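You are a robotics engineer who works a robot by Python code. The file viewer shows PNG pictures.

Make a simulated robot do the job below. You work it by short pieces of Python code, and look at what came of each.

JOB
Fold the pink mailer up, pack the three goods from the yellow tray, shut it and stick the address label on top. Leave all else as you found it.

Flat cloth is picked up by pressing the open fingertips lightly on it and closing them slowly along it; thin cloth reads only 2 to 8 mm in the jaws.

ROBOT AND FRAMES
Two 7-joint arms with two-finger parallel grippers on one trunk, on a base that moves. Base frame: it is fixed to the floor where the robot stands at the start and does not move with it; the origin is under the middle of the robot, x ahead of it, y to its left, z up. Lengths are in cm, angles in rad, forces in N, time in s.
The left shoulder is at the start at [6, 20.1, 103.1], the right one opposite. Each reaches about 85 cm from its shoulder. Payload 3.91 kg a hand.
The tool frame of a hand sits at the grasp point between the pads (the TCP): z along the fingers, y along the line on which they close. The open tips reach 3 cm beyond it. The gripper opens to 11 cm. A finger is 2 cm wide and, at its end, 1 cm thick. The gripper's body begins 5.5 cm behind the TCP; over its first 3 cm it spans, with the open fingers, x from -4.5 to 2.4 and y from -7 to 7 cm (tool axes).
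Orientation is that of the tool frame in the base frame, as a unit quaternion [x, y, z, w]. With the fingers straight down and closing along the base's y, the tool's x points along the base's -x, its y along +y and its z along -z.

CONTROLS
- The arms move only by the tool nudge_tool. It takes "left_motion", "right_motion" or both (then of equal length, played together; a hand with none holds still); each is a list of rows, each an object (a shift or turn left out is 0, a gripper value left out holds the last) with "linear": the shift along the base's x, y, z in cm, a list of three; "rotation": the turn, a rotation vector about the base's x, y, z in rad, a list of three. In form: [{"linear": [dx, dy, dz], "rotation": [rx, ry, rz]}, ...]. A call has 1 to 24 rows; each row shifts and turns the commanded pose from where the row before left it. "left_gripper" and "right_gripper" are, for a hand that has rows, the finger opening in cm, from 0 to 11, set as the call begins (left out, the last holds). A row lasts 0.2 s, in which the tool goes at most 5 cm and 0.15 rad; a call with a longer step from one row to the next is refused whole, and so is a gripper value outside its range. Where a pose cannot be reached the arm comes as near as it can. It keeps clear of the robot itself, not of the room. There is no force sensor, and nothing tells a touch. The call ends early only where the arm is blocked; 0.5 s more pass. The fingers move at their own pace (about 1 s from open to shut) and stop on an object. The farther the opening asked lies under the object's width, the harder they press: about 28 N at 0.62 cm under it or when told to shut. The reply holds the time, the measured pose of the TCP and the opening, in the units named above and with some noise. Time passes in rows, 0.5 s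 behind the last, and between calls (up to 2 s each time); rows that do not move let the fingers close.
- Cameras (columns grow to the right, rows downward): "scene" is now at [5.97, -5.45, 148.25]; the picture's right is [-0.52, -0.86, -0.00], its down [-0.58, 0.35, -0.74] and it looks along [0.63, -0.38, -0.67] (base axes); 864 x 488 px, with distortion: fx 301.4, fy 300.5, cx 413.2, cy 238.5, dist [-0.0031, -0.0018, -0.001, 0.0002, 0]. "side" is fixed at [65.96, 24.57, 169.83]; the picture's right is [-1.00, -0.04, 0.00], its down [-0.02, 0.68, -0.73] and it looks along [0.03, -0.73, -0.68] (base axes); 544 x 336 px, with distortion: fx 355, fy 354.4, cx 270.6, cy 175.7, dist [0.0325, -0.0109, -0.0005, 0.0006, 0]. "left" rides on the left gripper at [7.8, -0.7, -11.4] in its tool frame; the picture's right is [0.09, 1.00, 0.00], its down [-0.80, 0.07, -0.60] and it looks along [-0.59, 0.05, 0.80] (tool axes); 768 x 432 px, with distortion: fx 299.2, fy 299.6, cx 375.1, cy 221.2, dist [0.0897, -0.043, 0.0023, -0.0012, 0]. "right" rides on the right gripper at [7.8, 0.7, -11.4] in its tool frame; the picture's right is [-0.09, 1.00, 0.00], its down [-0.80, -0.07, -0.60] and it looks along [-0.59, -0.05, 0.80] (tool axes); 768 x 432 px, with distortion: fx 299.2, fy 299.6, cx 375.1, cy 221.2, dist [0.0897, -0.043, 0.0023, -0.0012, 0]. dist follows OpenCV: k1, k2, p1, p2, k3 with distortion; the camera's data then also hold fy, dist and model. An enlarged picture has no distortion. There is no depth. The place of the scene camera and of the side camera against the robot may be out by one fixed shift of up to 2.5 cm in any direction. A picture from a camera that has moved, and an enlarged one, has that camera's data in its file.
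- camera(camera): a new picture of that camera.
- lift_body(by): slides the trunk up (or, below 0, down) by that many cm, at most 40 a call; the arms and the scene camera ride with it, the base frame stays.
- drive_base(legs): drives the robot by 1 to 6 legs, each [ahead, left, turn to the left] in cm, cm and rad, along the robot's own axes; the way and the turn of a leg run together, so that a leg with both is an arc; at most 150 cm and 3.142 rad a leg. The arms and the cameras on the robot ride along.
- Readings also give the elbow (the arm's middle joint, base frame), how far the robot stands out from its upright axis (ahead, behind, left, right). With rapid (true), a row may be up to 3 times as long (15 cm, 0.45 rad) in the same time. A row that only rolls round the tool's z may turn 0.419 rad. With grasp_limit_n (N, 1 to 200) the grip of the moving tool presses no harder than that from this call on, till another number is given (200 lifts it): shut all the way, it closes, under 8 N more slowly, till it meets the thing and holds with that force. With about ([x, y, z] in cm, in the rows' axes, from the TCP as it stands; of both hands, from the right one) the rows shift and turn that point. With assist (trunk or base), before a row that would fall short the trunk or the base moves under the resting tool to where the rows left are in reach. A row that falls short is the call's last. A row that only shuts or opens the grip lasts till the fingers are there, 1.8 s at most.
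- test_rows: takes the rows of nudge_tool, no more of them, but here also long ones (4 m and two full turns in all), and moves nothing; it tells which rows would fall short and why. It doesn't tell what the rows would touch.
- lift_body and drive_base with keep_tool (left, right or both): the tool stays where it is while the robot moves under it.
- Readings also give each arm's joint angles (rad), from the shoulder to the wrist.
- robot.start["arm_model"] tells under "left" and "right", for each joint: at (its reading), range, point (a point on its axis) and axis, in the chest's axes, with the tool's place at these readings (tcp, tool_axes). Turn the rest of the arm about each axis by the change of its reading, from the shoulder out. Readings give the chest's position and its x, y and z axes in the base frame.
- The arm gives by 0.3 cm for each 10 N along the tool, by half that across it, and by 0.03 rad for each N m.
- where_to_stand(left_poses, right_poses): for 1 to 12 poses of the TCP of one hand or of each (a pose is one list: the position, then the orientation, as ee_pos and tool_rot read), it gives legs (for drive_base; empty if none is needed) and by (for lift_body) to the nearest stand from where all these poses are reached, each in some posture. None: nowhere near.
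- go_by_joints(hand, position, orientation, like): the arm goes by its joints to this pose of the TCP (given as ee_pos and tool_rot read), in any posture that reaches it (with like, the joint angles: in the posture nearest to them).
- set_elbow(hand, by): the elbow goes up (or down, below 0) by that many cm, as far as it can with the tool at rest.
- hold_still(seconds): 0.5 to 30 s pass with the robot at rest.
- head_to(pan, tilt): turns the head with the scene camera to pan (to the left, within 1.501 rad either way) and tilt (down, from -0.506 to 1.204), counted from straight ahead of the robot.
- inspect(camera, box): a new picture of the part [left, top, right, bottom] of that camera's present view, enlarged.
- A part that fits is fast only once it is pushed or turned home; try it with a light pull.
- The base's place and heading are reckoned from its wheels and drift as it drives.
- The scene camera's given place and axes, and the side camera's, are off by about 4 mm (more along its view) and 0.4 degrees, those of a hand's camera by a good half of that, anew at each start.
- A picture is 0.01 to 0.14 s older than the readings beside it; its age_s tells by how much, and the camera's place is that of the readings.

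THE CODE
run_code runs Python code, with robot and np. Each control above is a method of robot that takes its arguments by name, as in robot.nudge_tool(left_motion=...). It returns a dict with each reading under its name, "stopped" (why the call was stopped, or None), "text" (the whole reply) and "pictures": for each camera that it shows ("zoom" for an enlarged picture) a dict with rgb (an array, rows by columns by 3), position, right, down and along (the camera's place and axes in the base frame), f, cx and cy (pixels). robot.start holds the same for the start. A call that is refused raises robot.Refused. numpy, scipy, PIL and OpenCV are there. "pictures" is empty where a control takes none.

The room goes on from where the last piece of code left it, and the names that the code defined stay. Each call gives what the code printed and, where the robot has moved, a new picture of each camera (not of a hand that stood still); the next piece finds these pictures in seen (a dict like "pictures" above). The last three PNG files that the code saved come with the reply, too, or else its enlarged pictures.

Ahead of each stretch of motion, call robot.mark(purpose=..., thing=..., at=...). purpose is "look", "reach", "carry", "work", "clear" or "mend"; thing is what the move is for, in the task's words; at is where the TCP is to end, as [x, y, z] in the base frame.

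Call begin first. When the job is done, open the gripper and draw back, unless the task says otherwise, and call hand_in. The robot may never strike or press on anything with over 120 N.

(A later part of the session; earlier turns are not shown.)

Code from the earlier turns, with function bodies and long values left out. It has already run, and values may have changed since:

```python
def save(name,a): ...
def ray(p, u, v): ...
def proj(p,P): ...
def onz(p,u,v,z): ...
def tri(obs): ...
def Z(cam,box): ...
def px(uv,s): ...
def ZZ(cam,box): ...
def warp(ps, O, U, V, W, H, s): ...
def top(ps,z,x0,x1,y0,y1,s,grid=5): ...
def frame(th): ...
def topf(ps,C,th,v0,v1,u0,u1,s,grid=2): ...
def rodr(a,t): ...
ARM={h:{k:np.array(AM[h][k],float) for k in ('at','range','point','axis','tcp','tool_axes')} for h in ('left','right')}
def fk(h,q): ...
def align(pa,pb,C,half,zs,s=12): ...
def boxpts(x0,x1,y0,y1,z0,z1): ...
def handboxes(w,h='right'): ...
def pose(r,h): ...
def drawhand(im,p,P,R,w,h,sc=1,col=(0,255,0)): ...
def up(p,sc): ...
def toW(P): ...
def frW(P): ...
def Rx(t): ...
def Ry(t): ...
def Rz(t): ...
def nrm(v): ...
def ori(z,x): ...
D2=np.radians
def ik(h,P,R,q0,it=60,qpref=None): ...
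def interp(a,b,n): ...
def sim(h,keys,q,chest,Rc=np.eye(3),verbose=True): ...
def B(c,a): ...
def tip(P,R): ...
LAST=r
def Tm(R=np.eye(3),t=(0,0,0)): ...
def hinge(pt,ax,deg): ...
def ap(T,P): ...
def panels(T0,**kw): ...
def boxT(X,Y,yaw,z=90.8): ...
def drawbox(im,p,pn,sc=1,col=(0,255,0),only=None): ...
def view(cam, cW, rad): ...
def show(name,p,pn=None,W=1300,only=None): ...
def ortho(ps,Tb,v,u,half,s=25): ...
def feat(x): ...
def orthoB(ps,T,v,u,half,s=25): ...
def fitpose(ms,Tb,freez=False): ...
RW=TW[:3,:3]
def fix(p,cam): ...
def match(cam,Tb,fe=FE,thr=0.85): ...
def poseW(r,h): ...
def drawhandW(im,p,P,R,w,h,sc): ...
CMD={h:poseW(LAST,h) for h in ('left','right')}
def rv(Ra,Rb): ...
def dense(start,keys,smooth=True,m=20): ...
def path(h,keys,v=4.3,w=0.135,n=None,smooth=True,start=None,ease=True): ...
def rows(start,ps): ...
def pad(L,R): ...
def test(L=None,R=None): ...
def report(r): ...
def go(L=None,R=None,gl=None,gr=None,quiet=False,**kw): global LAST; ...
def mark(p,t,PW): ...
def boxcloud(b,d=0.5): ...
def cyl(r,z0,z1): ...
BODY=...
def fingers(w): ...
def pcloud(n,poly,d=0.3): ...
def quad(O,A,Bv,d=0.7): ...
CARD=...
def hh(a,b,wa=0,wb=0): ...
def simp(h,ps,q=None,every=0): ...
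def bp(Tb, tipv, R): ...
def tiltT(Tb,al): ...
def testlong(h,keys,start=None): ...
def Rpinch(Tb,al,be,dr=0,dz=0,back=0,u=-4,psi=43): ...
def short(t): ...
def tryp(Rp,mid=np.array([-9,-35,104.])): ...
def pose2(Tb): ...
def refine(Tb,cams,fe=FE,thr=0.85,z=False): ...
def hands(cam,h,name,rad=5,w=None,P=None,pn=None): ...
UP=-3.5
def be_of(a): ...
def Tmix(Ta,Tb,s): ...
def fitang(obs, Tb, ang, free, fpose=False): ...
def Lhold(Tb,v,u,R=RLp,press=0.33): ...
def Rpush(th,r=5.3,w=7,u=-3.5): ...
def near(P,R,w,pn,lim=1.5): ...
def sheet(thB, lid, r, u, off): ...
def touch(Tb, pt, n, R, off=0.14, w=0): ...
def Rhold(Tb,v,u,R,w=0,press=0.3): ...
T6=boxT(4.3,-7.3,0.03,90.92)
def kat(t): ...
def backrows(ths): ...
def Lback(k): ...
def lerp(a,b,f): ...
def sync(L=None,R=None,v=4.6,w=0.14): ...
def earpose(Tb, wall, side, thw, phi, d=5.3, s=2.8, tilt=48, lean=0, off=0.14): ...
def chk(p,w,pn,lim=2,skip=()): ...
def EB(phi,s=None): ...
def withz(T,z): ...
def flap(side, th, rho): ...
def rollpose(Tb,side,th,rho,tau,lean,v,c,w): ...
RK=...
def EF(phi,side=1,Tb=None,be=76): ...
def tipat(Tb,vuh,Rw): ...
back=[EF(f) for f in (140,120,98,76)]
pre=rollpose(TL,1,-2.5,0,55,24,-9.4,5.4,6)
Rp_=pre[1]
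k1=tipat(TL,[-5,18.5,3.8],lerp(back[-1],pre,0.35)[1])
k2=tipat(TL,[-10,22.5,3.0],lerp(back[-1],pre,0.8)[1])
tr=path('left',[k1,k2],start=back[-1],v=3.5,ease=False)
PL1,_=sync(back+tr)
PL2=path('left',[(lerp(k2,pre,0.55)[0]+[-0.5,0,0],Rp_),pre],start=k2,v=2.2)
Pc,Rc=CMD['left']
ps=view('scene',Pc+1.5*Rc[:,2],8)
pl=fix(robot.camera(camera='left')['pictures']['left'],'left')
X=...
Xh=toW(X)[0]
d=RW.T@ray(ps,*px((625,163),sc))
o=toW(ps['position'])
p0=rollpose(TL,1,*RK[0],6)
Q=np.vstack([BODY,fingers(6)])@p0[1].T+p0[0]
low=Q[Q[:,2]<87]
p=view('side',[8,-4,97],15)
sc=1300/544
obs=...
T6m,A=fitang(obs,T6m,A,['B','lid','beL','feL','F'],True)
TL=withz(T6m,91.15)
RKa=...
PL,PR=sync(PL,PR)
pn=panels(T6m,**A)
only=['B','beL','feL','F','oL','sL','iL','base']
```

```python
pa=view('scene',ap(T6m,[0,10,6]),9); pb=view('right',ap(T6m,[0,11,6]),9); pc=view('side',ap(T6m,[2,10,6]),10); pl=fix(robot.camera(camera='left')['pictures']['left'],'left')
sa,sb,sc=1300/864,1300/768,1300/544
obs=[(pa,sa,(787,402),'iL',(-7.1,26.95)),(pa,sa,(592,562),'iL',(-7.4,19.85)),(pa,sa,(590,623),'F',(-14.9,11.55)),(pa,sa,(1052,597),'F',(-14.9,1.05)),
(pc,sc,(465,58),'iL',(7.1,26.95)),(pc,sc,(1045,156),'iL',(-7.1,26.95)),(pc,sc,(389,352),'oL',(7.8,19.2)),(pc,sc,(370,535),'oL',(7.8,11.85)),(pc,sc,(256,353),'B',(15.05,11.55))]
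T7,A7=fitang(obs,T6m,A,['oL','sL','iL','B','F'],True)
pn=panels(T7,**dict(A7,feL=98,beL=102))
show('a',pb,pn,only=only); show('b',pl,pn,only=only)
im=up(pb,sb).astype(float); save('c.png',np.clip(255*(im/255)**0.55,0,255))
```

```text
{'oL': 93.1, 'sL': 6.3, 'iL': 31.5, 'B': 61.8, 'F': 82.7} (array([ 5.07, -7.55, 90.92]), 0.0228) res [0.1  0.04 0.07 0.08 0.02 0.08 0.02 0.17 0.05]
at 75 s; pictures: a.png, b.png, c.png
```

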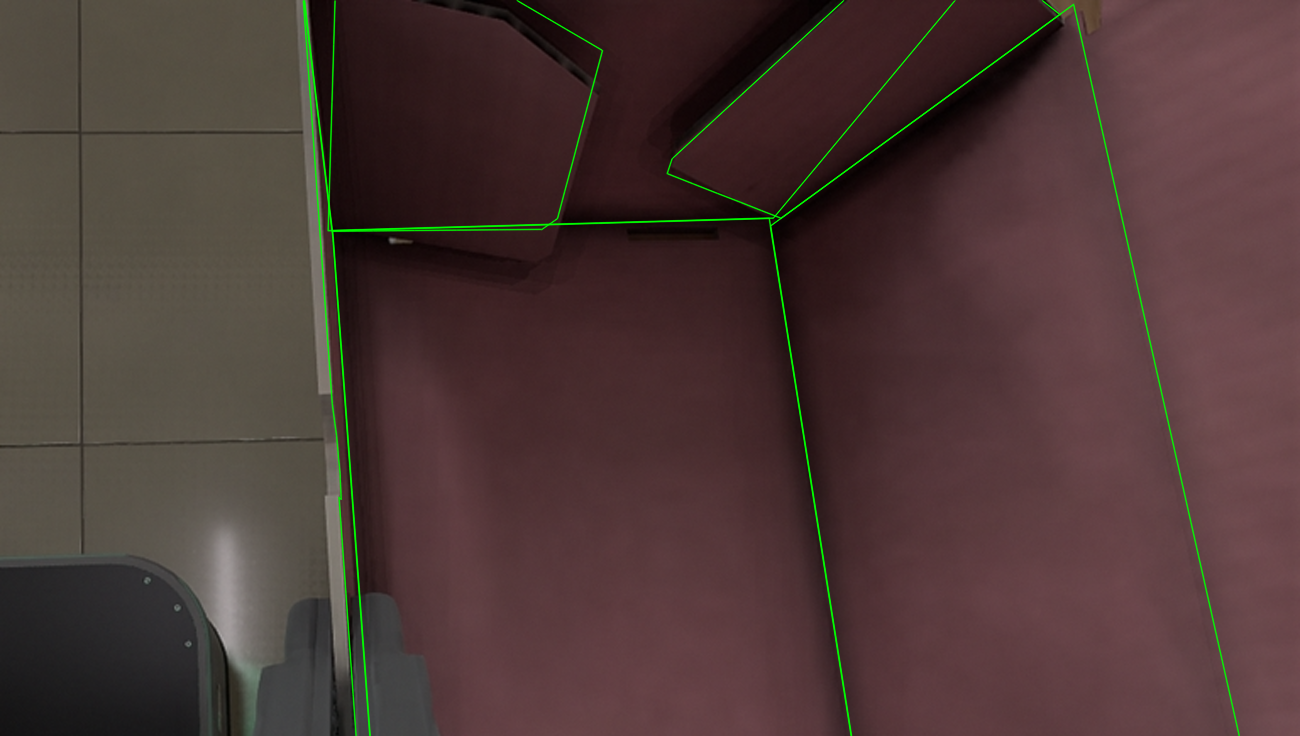

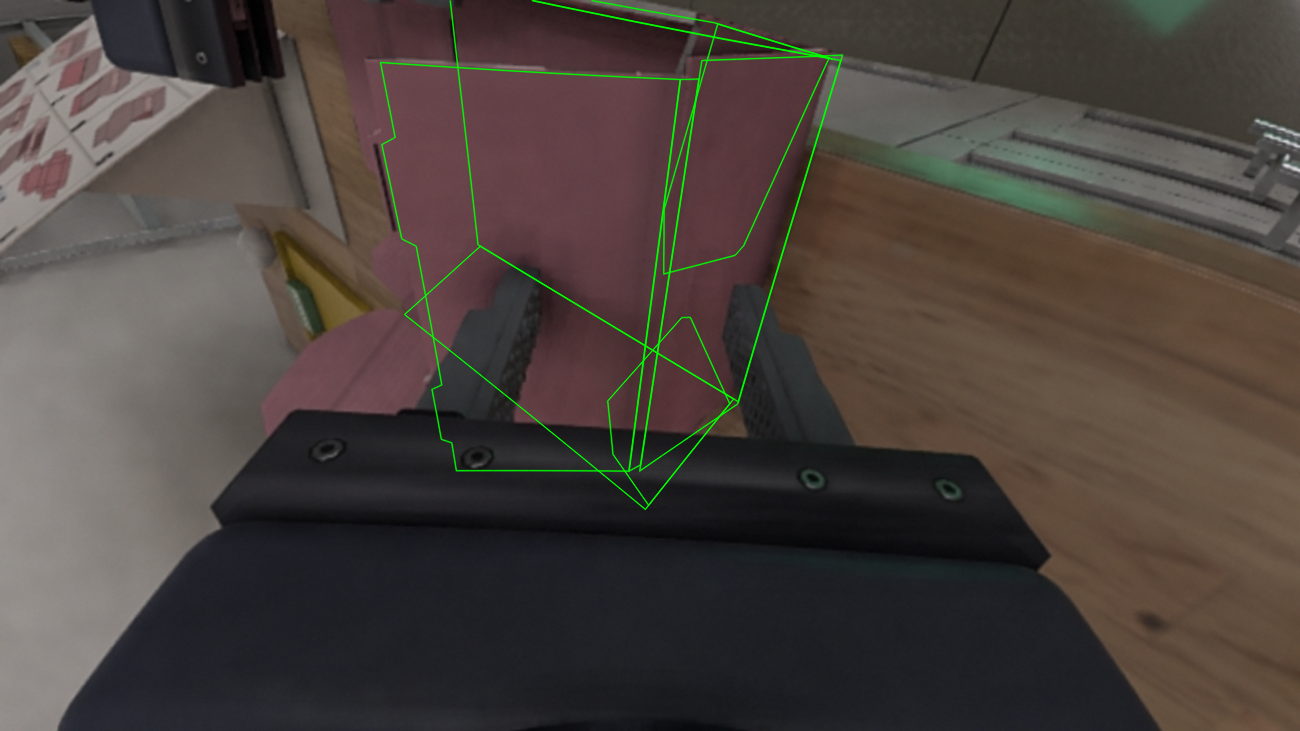

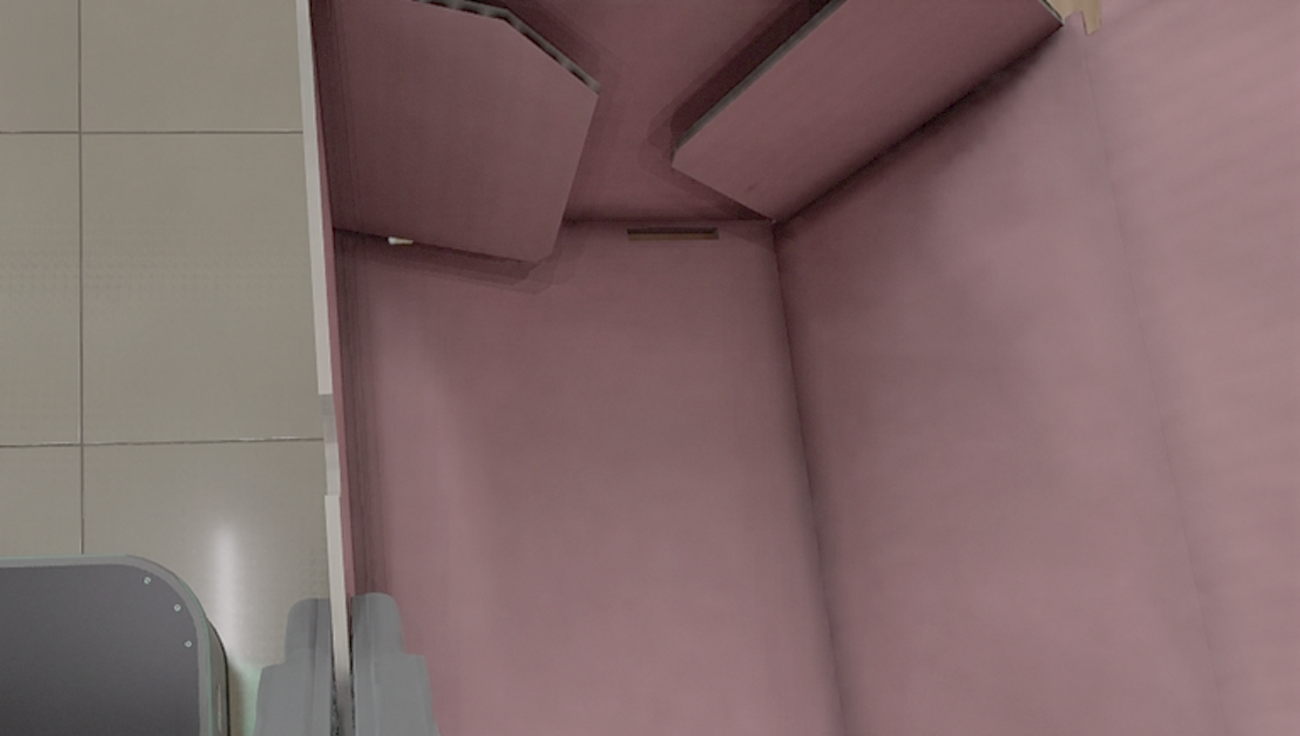

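```python
TL=withz(T6m,91.15); TL[1,3]-=0.35
def cfit(Tb,side,th,rho,tau,w,h):
    cs=np.arange(3,6.5,0.02); d=[np.linalg.norm((rollpose(Tb,side,th,rho,tau,0,0,c,w)[0]-CMD[h][0])[1:]) for c in cs]; return cs[np.argmin(d)].round(2),round(min(d),2)
T7L=withz(T7,91.15); T7L[1,3]-=0.25
print('contact',cfit(T7L,1,93.1,37.8,43,6,'left'))
c0=cfit(T7L,1,93.1,37.8,43,6,'left')[0]
def gap(Tb,side,p,th,w):
    of=ap(np.linalg.inv(Tb),p[0]+p[1]@np.array([0,side*w/2,3])); return 'outer tip u,h %.1f %.1f gap %.2f'%(of[1],of[2],side*of[1]-(11.99+of[2]/np.tan(D2(th))))
RKb=[(90.5,46,42,0,-0.6,c0),(88.5,55,40,0,-0.8,c0),(87.5,65,37,0,-0.8,c0),(87,75,33,0,-0.8,c0),(87,85,29,0,-0.8,c0)]
print(CMD['left'][0])
for k in RKb:
    p=rollpose(TL,1,*k,6); print(k[:3],p[0].round(2),gap(TL,1,p,k[0],6))
```

```text
contact (np.float64(3.74), np.float64(0.21))
[  3.56515263   5.79732302 101.84517586]
(90.5, 46, 42) [  3.3    5.79 101.52] outer tip u,h 13.7 6.1 gap 1.74
(88.5, 55, 40) [  3.11   5.72 101.34] outer tip u,h 13.8 6.0 gap 1.61
(87.5, 65, 37) [  3.11   5.48 101.12] outer tip u,h 13.7 5.8 gap 1.50
(87, 75, 33) [  3.12   5.21 100.88] outer tip u,h 13.8 5.6 gap 1.48
(87, 85, 29) [  3.13   4.92 100.58] outer tip u,h 13.8 5.4 gap 1.49
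at 75 s; pictures: none, as the robot has not moved
```

```python
RKb=[(90.5,46,42,0,-0.6,c0),(88.5,55,41,0,-0.8,c0),(87.5,65,39,0,-0.8,c0),(87,75,36,0,-0.8,c0),(87,84,33,0,-0.8,c0),(87,90,31,0,-0.8,c0)]
PL,_=sync([rollpose(TL,1,*k,6) for k in RKb])
mark('work','pink mailer',PL[-1][0]); go(PL)
A.update(oL=87,sL=45,iL=45,F=85,feL=88,beL=100,B=72)
pn=panels(T6m,**A)
def bright(name,p,pn=None,only=None,g=0.6):
    sc=1300/p['rgb'].shape[1]; im=np.clip(255*(up(p,sc)/255.)**g,0,255).astype(np.uint8)
    if pn: drawbox(im,p,pn,sc,only=only)
    save(name+'.png',im)
pa=view('scene',ap(T6m,[1,10,6]),10); pb=view('right',ap(T6m,[0,11,5]),9); pc=view('side',ap(T6m,[4,10,6]),10)
bright('a',pa,pn,only); bright('b',pb,pn,only); bright('c',pc,pn,only)
```

```text
left W [  3.12   4.82 100.87] meas-cmd [-0.02 -0.05  0.74] [-0.016 -0.007  0.002] grip 6.11 q [0.126, 0.496, 0.244, 1.902, 0.134, 0.719, 0.014]
right W [ -3.67 -13.09  97.84] meas-cmd [ 0.1  -0.    0.32] [ 0.003 -0.004 -0.006] grip 0.28 q [0.15, 0.464, 0.12, 2.196, 0.709, 0.559, 0.84]
['time_s: 76.2', "left joints allow a turn about the tool's z of: [4.014, -3.84]"] stopped: None
at 76 s; pictures: scene, left, side, a.png, b.png, c.png
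```

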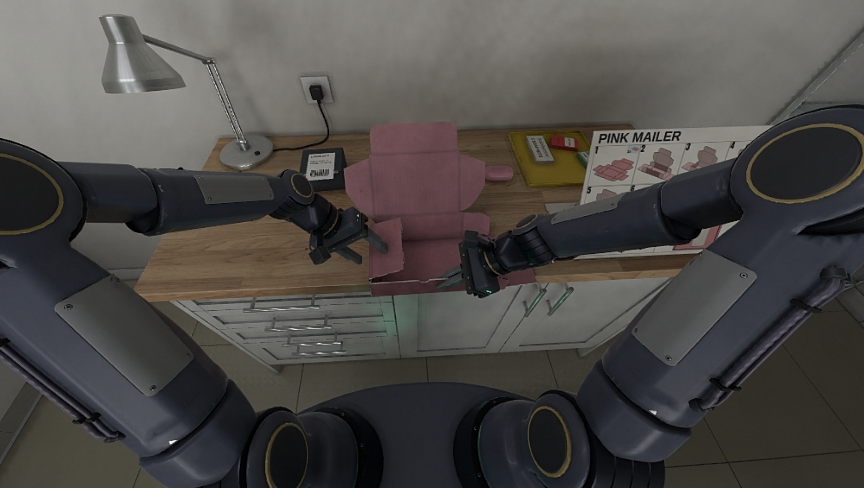

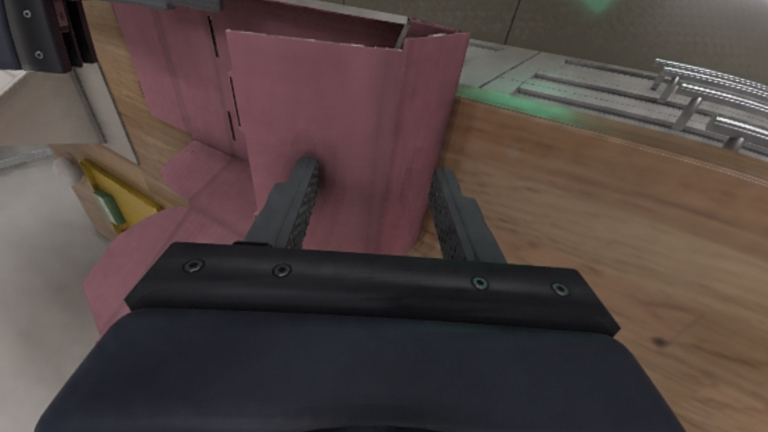

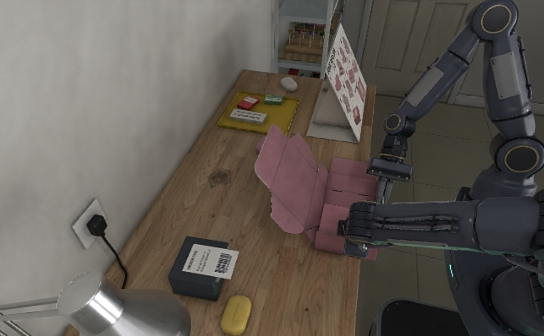

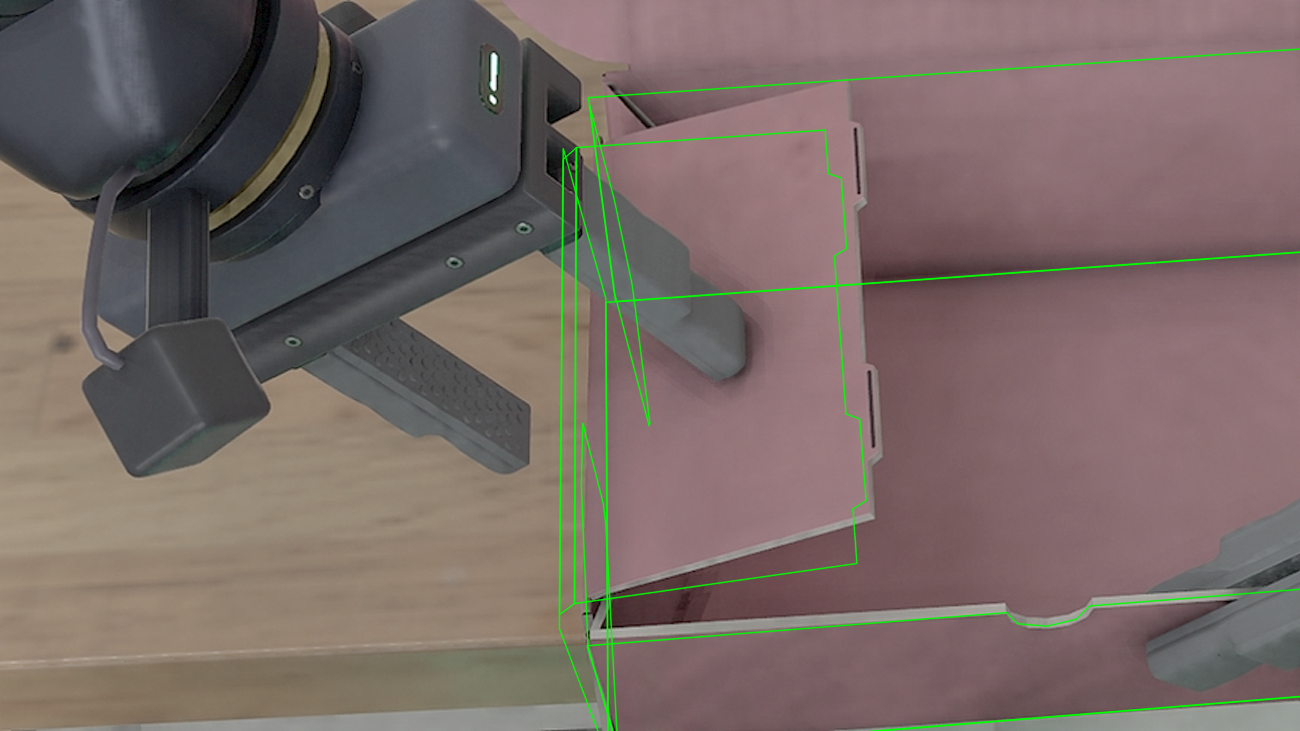

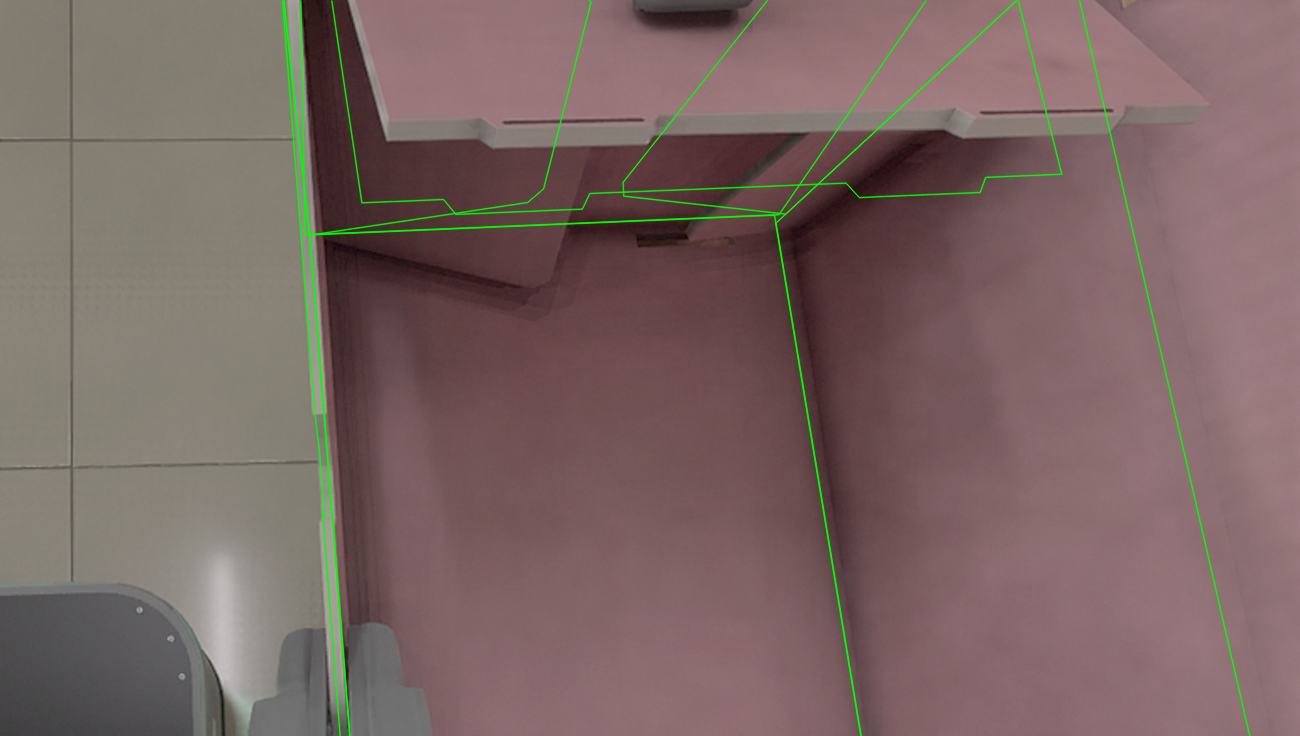

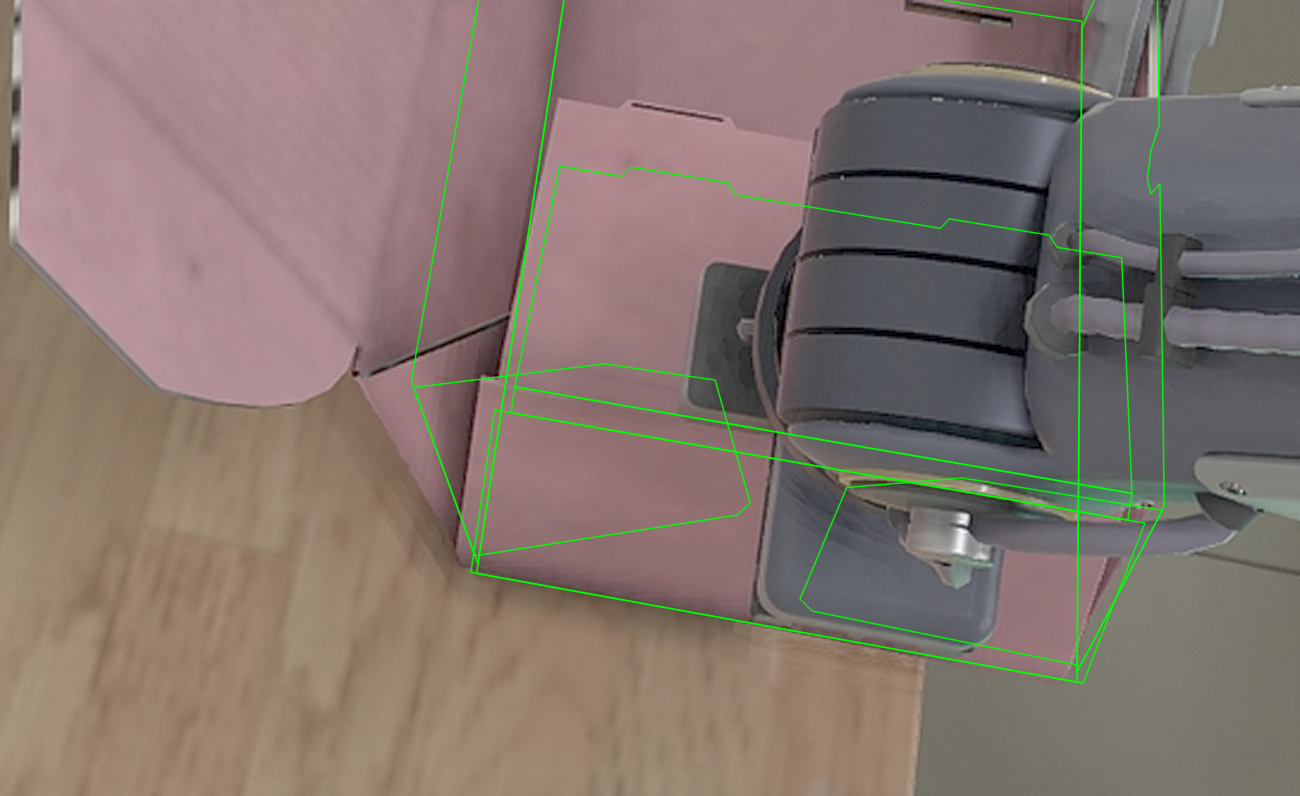

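```python
obs=[(pa,sa,(872,515),'iL',(-7.1,26.95)),(pa,sa,(848,81),'iL',(7.1,26.95)),(pa,sa,(592,634),'F',(-14.9,11.55)),(pa,sa,(1006,607),'F',(-14.9,1.05)),(pa,sa,(605,72),'B',(15.05,11.55)),
(pc,sc,(558,98),'iL',(7.1,26.95)),(pc,sc,(481,377),'oL',(7.8,19.2)),(pc,sc,(458,566),'oL',(7.8,11.85)),(pc,sc,(356,374),'B',(15.05,11.55)),(pc,sc,(958,12),'base',(-4.05,-11.2)),(pc,sc,(13,240),'wL',(27.15,17.1)),(pc,sc,(160,390),'wL',(21.6,17.1)),
(pc,sc,(508,317),'beL',(14.5,15.6)),(pa,sa,(652,126),'beL',(14.6,14.9))]
T7,A7=fitang(obs[:-2],T6m,A,['oL','sL','iL','B','F','lid'],True)
for ph in (105,115,125):
    pn=panels(T7,**dict(A7,beL=ph)); T=pn['beL'][0]
    print(ph,[ap(np.linalg.inv(T7),ap(T,[v,u,0])).round(1) for v,u in ((14.5,16.3),(13.25,18.8))],[(proj(pc,frW(ap(T,[14.5,16.3,0])))[0]*sc).round(0),(proj(pb,frW(ap(T,[8.2,18.7,0])))[0]*sb).round(0)])
H2,e,m=flap(1,A7['oL'],A7['sL']+A7['iL']); print('hinge2',H2.round(2),e.round(2))
pn=panels(T7,**dict(A7,beL=115,feL=110)); bright('a',pc,pn,only); bright('b',pb,pn,only)
```

```text
{'oL': 92.2, 'sL': 68.2, 'iL': -0.0, 'B': 63.5, 'F': 84.5, 'lid': -12.1} (array([ 4.6 , -7.44, 90.92]), 0.0227) res [0.06 0.06 0.06 0.05 0.15 0.03 0.08 0.13 0.06 0.07 0.01 0.07]
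105 [array([ 6.6, 10.3,  8.2]), array([3.9, 9.7, 8.1])] [array([541., 326.]), array([671., 183.])]
115 [array([6.9, 9.5, 8.1]), array([4.3, 8.5, 7.9])] [array([535., 303.]), array([686., 228.])]
125 [array([7.2, 8.8, 7.9]), array([4.8, 7.4, 7.7])] [array([523., 283.]), array([706., 272.])]
hinge2 [ 0.   11.19  7.73] [ 0.   -0.94  0.34]
at 76 s; pictures: a.png, b.png
```

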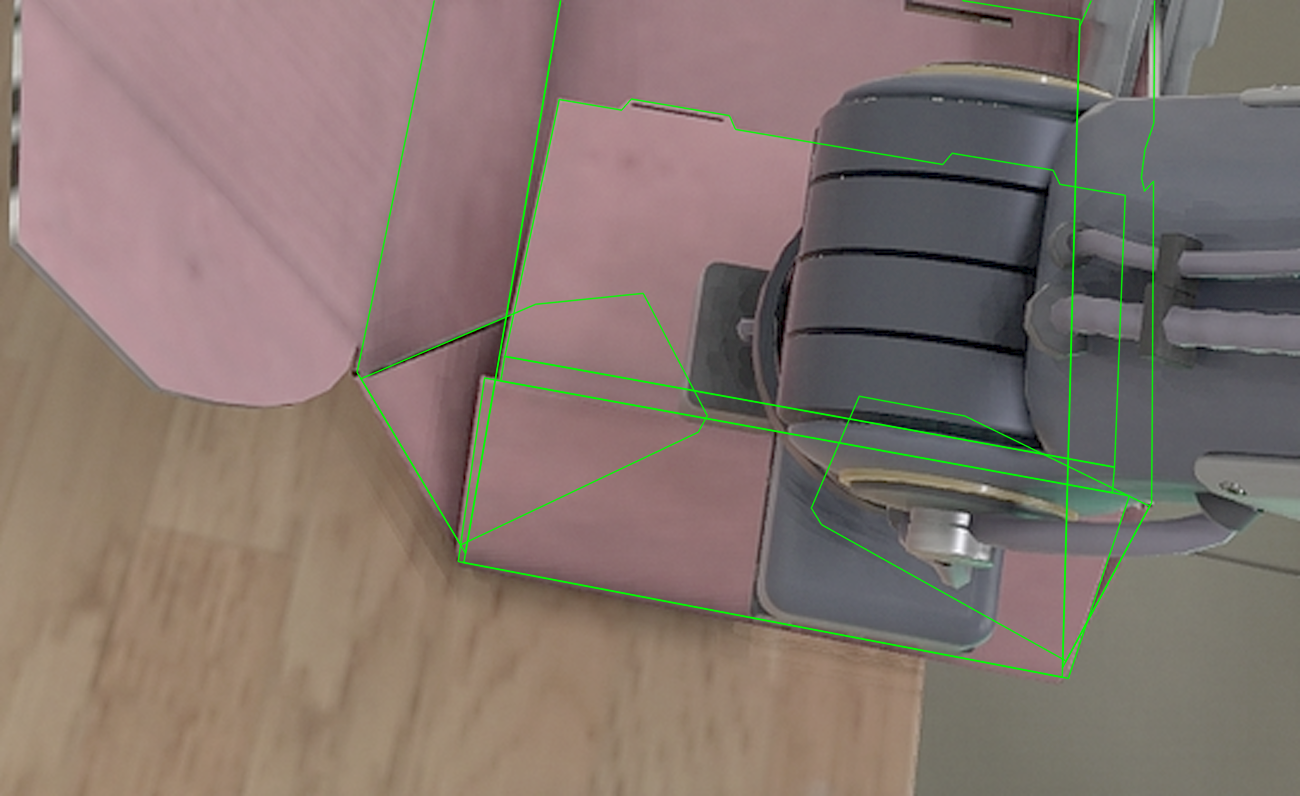

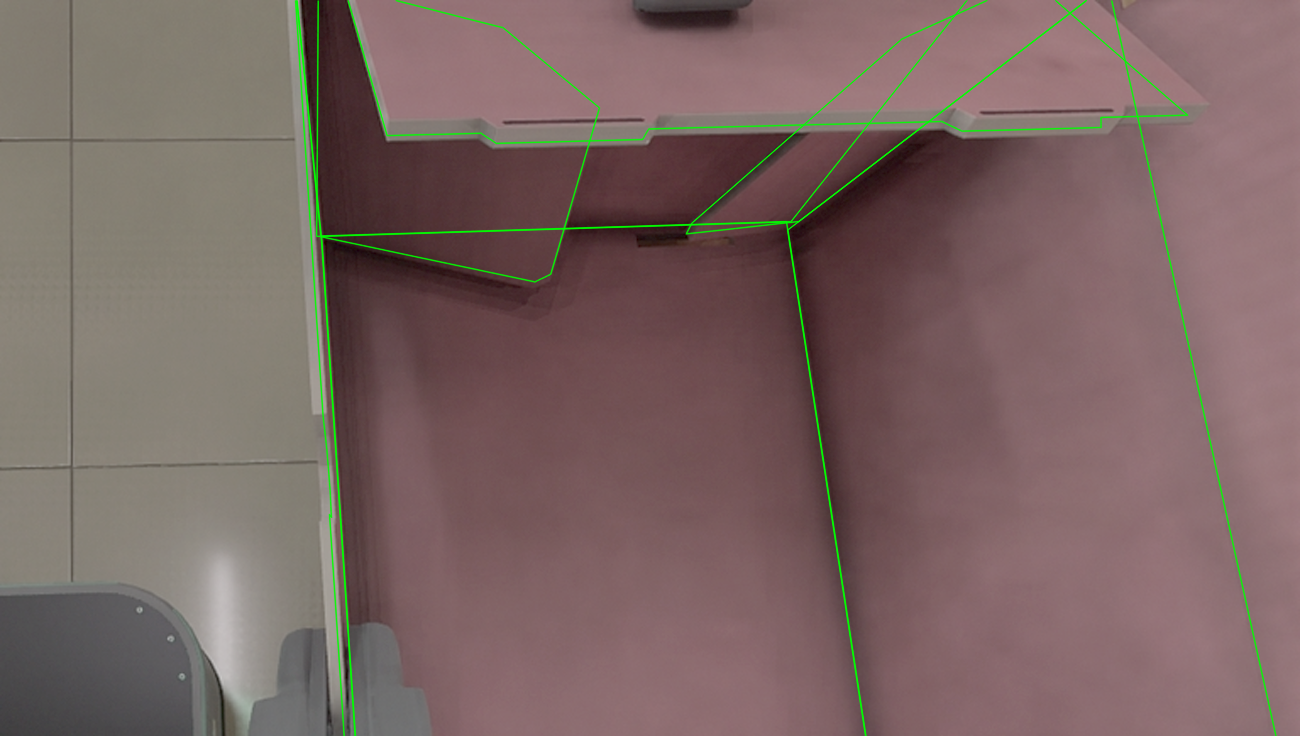

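```python
import inspect as _insp
ps=robot.camera(camera='scene')['pictures']['scene']
pl=robot.camera(camera='left')['pictures']['left']
pr=robot.camera(camera='right')['pictures']['right']
from PIL import Image
def big(name,p,W=1300):
    im=Image.fromarray(p['rgb']); s=W/im.width; im.resize((W,int(im.height*s)),Image.LANCZOS).save(name)
big('a.png',ps); big('b.png',pl); big('c.png',pr)
```

```text
at 76 s; pictures: a.png, b.png, c.png
```

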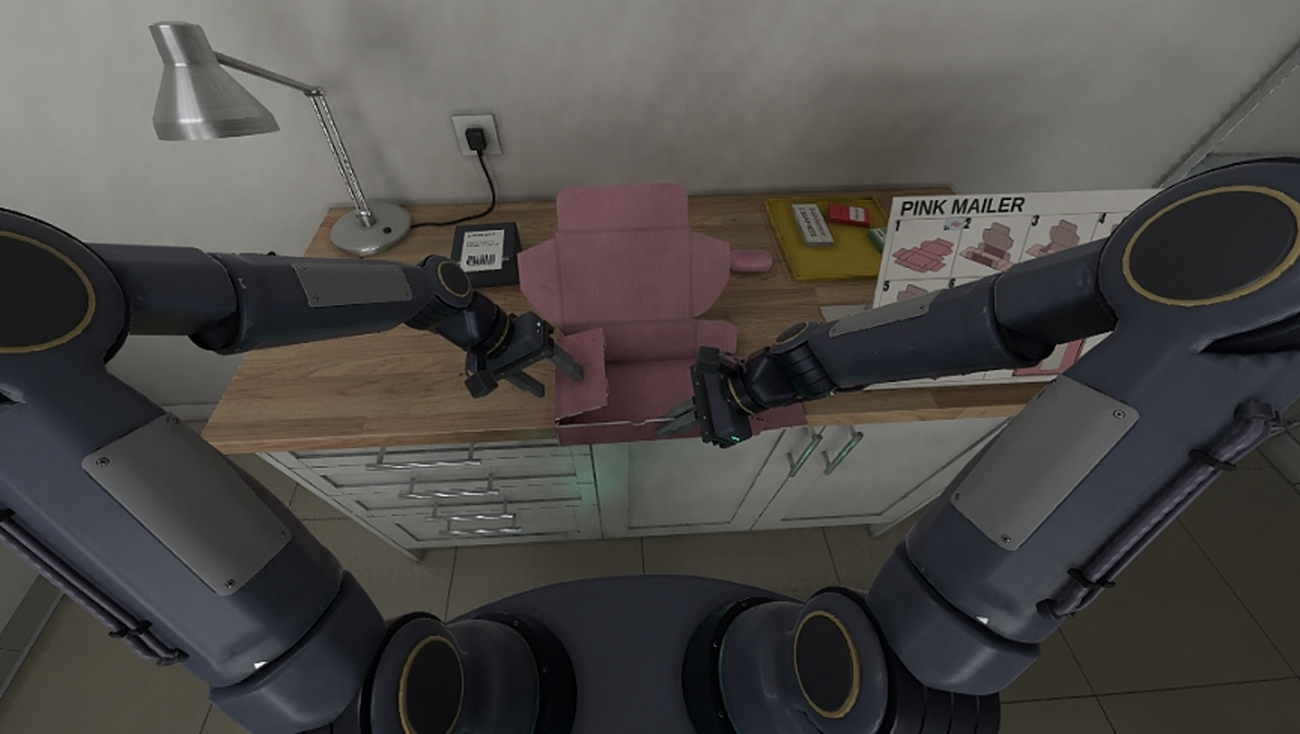

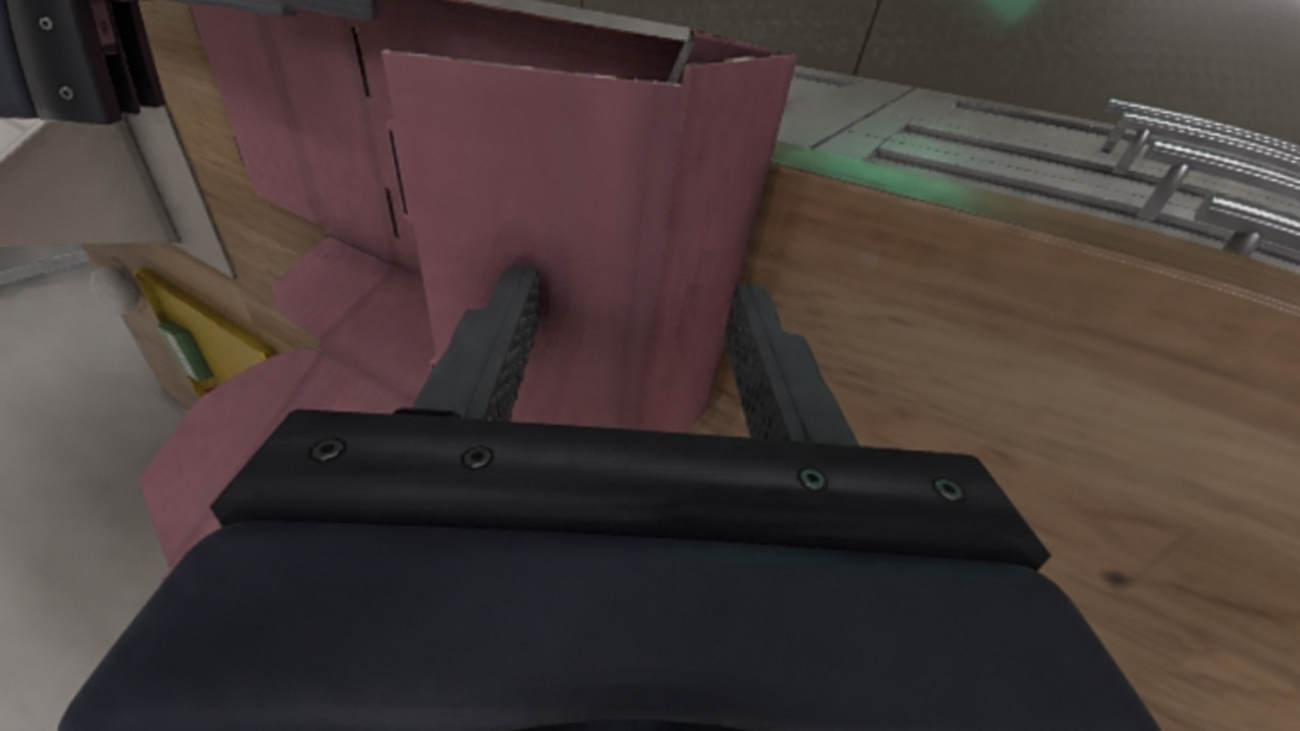

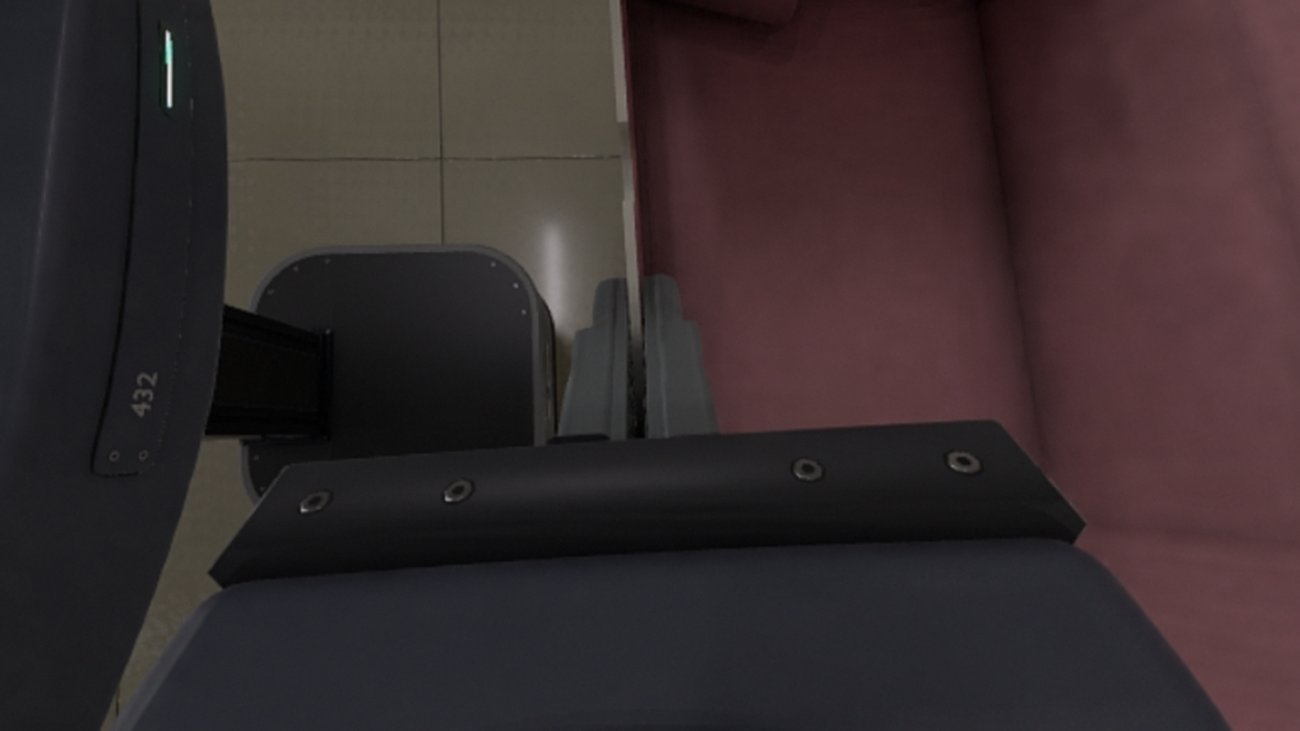

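```python
A7['beL']=115; A7['feL']=110
pn=panels(T7,**A7)
v1=view('scene',ap(T7,[3,8,5]),13); bright('a',v1)
v2=view('side',ap(T7,[3,8,5]),13); bright('b',v2)
bright('c',v1,pn)
```

```text
at 76 s; pictures: a.png, b.png, c.png
```

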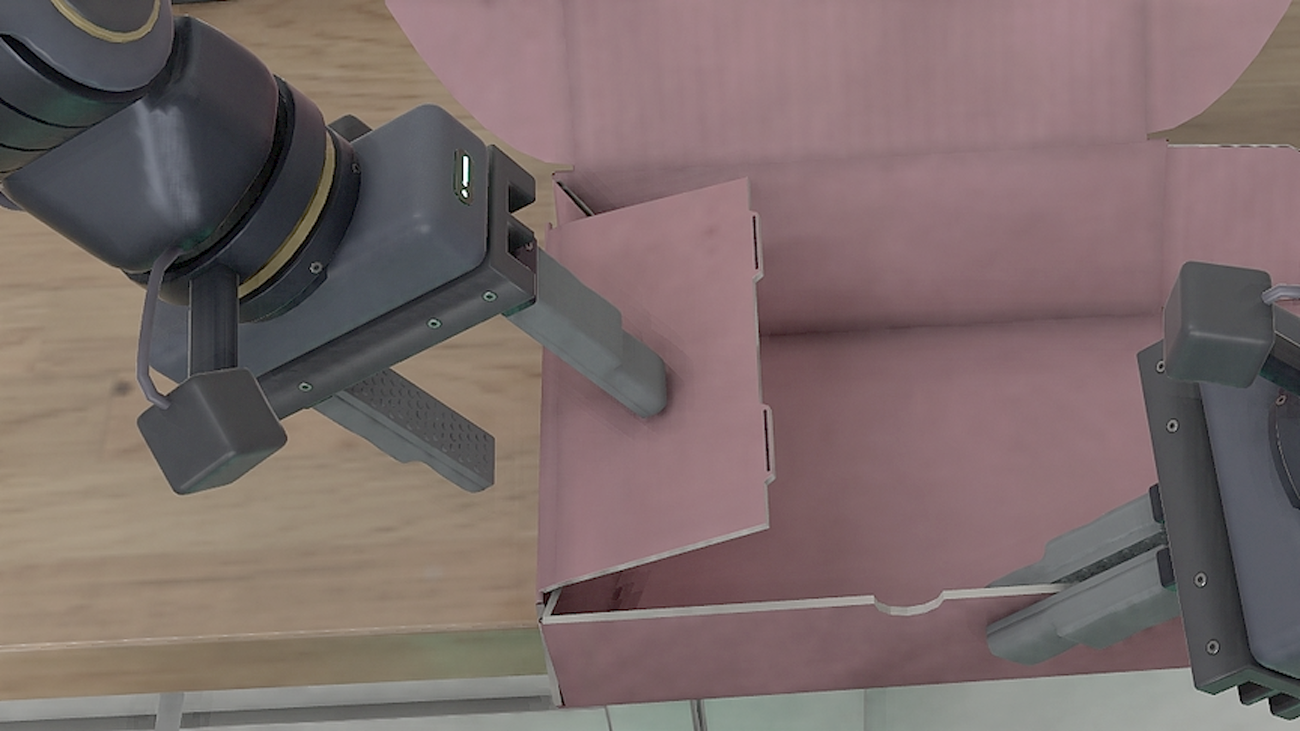

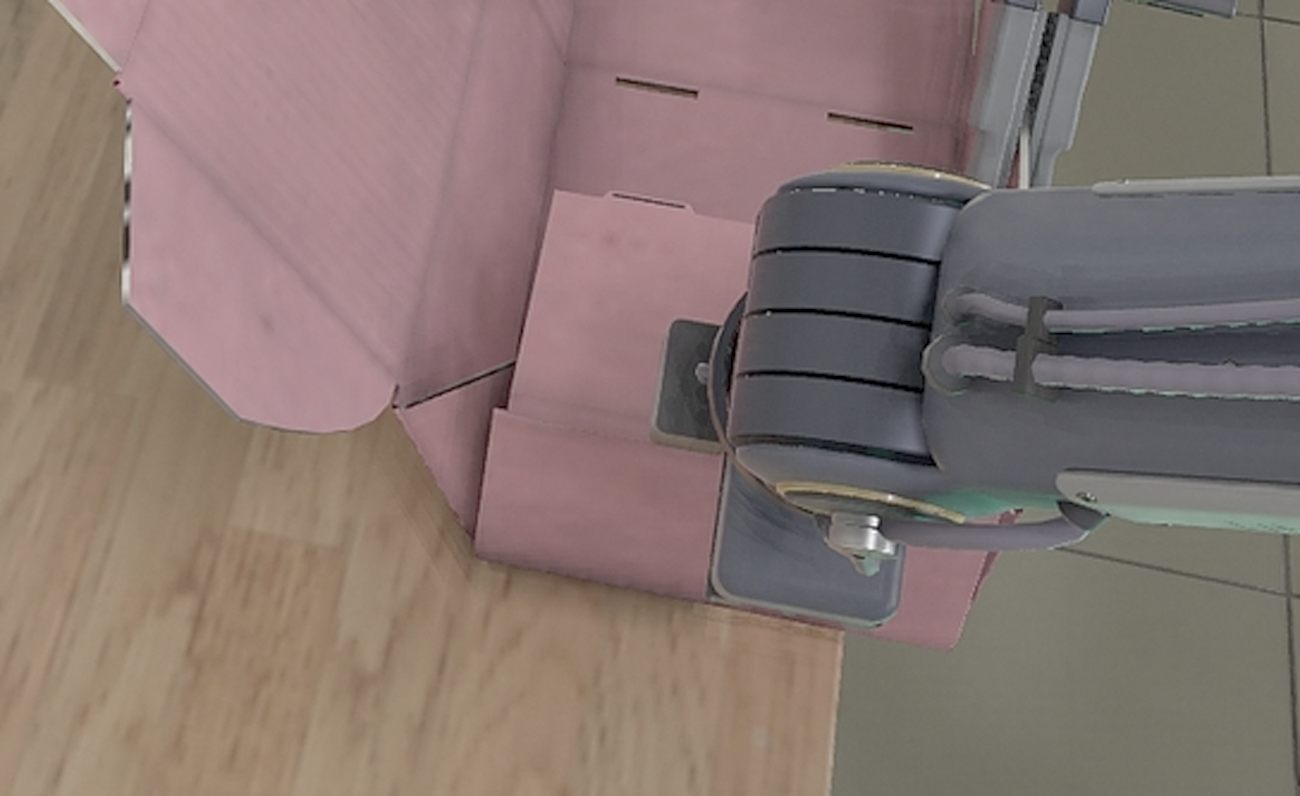

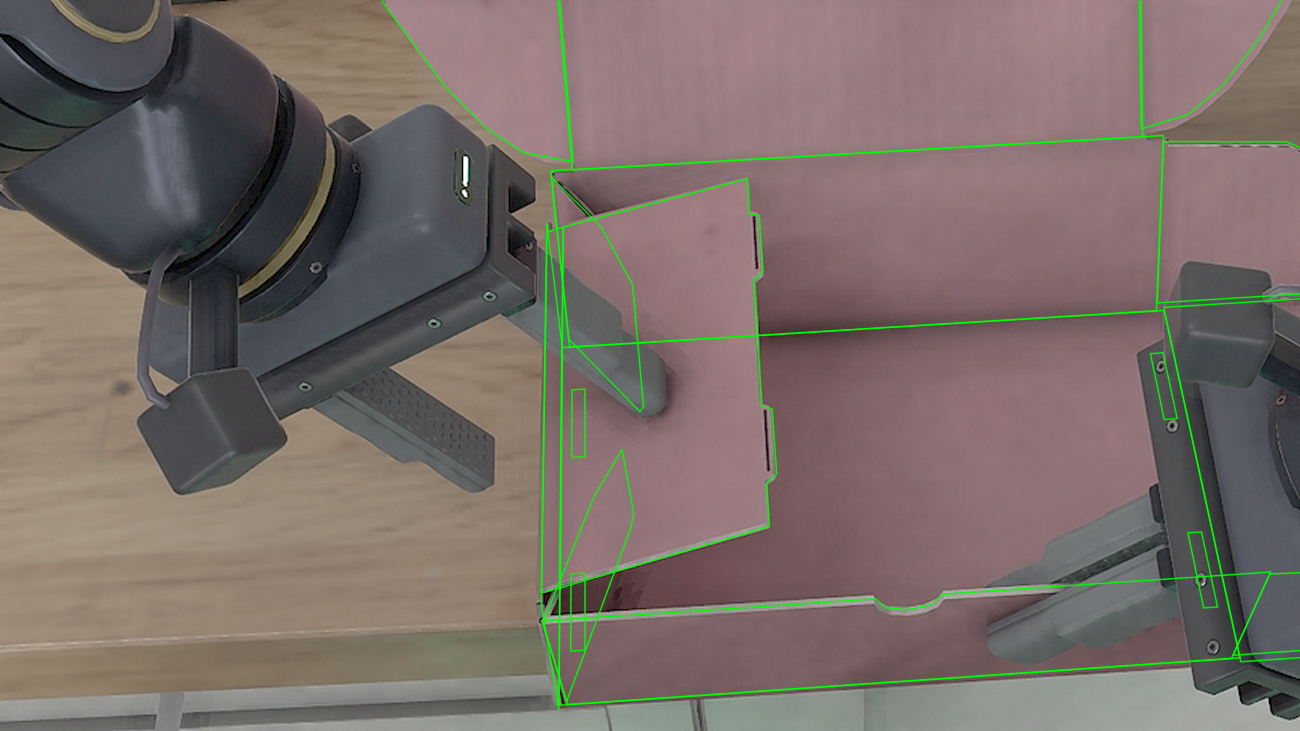

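```python
report(LAST)
def earpinch(Tb,wall,side,thw,phi,psi,d,s,flip=False,off=0):
    # pinch an ear: tips at (d along ear, s up the wall); psi: tilt from the wall's radial toward the ear's free end
    t=D2(thw); a=np.array([wall*np.cos(t),0,np.sin(t)]); n=np.array([-wall*np.sin(t),0,np.cos(t)]); U=np.array([0,side,0.]); f=D2(phi)
    e=np.cos(f)*U+np.sin(f)*n; m=np.sin(f)*U-np.cos(f)*n
    pt=np.array([7.65*wall,11.55*side,-0.14])+s*a+d*e+off*m
    z=-a*np.cos(D2(psi))-e*np.sin(D2(psi)); x=a*np.sin(D2(psi))-e*np.cos(D2(psi))
    return bp(Tb,pt,ori(z,-x if flip else x))
def armchk(h,ps,q=None,pr=True):
    r=LAST; ch=toW(r['chest position']); Rc=RW.T@np.array(r['chest axes']).T
    q=np.array(r[h+'_joint angles']) if q is None else q; lo,hi=ARM[h]['range'].T; worst=0; mm=9; dm=99
    for (P,R) in ps:
        q,ep,er,pts=ik(h,Rc.T@(P-ch),Rc.T@R,q); worst=max(worst,ep+10*er); mm=min(mm,np.minimum(q-lo,hi-q).min())
        E=Rc@pts[3]+ch; Wr=Rc@pts[5]+ch
        S=np.vstack([np.linspace(E,Wr,20),np.linspace(Wr,P-12*R[:,2],8)])
        dm=min(dm,CARD.query(S)[0].min())
    if pr: print(h,'err %.2f marg %.2f cardaxis %.1f'%(worst,mm,dm),'q',q.round(2),'elb',E.round(0),'wr',Wr.round(0))
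    return q
for dY in (0,3.5,7):
  Tb=T7.copy(); Tb[1,3]+=dY
  for psi in (43,50):
    for B in (63.5,90):
        a=dict(A7); a['B']=B
        p=earpinch(Tb,1,-1,B,0,psi,3.2,3.2)
        print(dY,psi,B,chk(p,1,panels(Tb,**a),2.5,skip=('fing-beR',)),end=' '); armchk('right',dense(CMD['right'],[p],False))
```

```text
left W [  3.12   4.82 100.87] meas-cmd [-0.02 -0.05  0.74] [-0.016 -0.007  0.002] grip 6.11 q [0.126, 0.496, 0.244, 1.902, 0.134, 0.719, 0.014]
right W [ -3.67 -13.09  97.84] meas-cmd [ 0.1  -0.    0.32] [ 0.003 -0.004 -0.006] grip 0.28 q [0.15, 0.464, 0.12, 2.196, 0.709, 0.559, 0.84]
['time_s: 76.2', "left joints allow a turn about the tool's z of: [4.014, -3.84]"] stopped: None
0 43 63.5 ['body-wR 0.5', 'body-CARD 3.7', 'fing-oR 2.4', 'fing-TABLE 1.7'] right err 0.00 marg 0.39 cardaxis 8.7 q [ 0.17  1.08 -0.13  0.94  0.43  1.61  1.46] elb [ -5. -35. 124.] wr [ 22. -38. 109.]
0 43 90 ['body-wR 0.5', 'body-CARD 1.9', 'fing-oR 2.4'] right err 0.00 marg 0.47 cardaxis 8.3 q [ 0.22  0.79 -0.06  1.42  0.48  1.1   1.03] elb [-11. -38. 131.] wr [ 13. -38. 111.]
0 50 63.5 ['body-wR 1.5', 'body-CARD 2.2', 'fing-oR 2.3', 'fing-TABLE 1.7'] right err 0.00 marg 0.40 cardaxis 6.8 q [ 0.23  1.08 -0.09  0.96  0.5   1.61  1.43] elb [ -5. -37. 123.] wr [ 21. -40. 107.]
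0 50 90 ['body-wR 1.5', 'body-CARD 0.3', 'fing-oR 2.3'] right err 0.00 marg 0.47 cardaxis 6.0 q [ 0.3   0.83 -0.01  1.39  0.55  1.16  0.96] elb [-11. -40. 130.] wr [ 13. -40. 109.]
3.5 43 63.5 ['body-wR 0.5', 'fing-oR 2.4', 'fing-TABLE 1.7'] right err 0.00 marg 0.45 cardaxis 11.9 q [ 0.12  1.07 -0.12  0.98  0.45  1.55  1.49] elb [ -5. -34. 125.] wr [ 22. -34. 109.]
3.5 43 90 ['body-wR 0.5', 'fing-oR 2.4'] right err 0.00 marg 0.47 cardaxis 11.7 q [ 0.16  0.8  -0.05  1.46  0.5   1.04  1.07] elb [-11. -37. 132.] wr [ 13. -35. 111.]
3.5 50 63.5 ['body-wR 1.5', 'fing-oR 2.3', 'fing-TABLE 1.7'] right err 0.00 marg 0.46 cardaxis 9.9 q [ 0.18  1.08 -0.08  1.01  0.52  1.54  1.45] elb [ -5. -35. 124.] wr [ 21. -36. 107.]
3.5 50 90 ['body-wR 1.5', 'body-CARD 2.8', 'fing-oR 2.3'] right err 0.00 marg 0.47 cardaxis 9.5 q [0.25 0.84 0.01 1.44 0.57 1.09 0.99] elb [-10. -38. 130.] wr [ 13. -37. 109.]
7 43 63.5 ['body-wR 0.5', 'fing-oR 2.4', 'fing-TABLE 1.7'] right err 0.00 marg 0.47 cardaxis 15.0 q [ 0.06  1.08 -0.11  1.01  0.46  1.5   1.53] elb [ -5. -32. 125.] wr [ 22. -31. 109.]
7 43 90 ['body-wR 0.5', 'fing-oR 2.4'] right err 0.00 marg 0.47 cardaxis 15.1 q [ 0.1   0.81 -0.03  1.49  0.52  0.98  1.11] elb [-10. -35. 132.] wr [ 13. -31. 111.]
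7 50 63.5 ['body-wR 1.5', 'fing-oR 2.3', 'fing-TABLE 1.7'] right err 0.00 marg 0.47 cardaxis 12.9 q [ 0.13  1.08 -0.06  1.05  0.54  1.48  1.48] elb [ -5. -34. 124.] wr [ 21. -33. 107.]
7 50 90 ['body-wR 1.5', 'fing-oR 2.3'] right err 0.00 marg 0.47 cardaxis 12.9 q [0.19 0.84 0.02 1.47 0.59 1.02 1.02] elb [-10. -37. 130.] wr [ 13. -33. 109.]
at 76 s; pictures: none, as the robot has not moved
```

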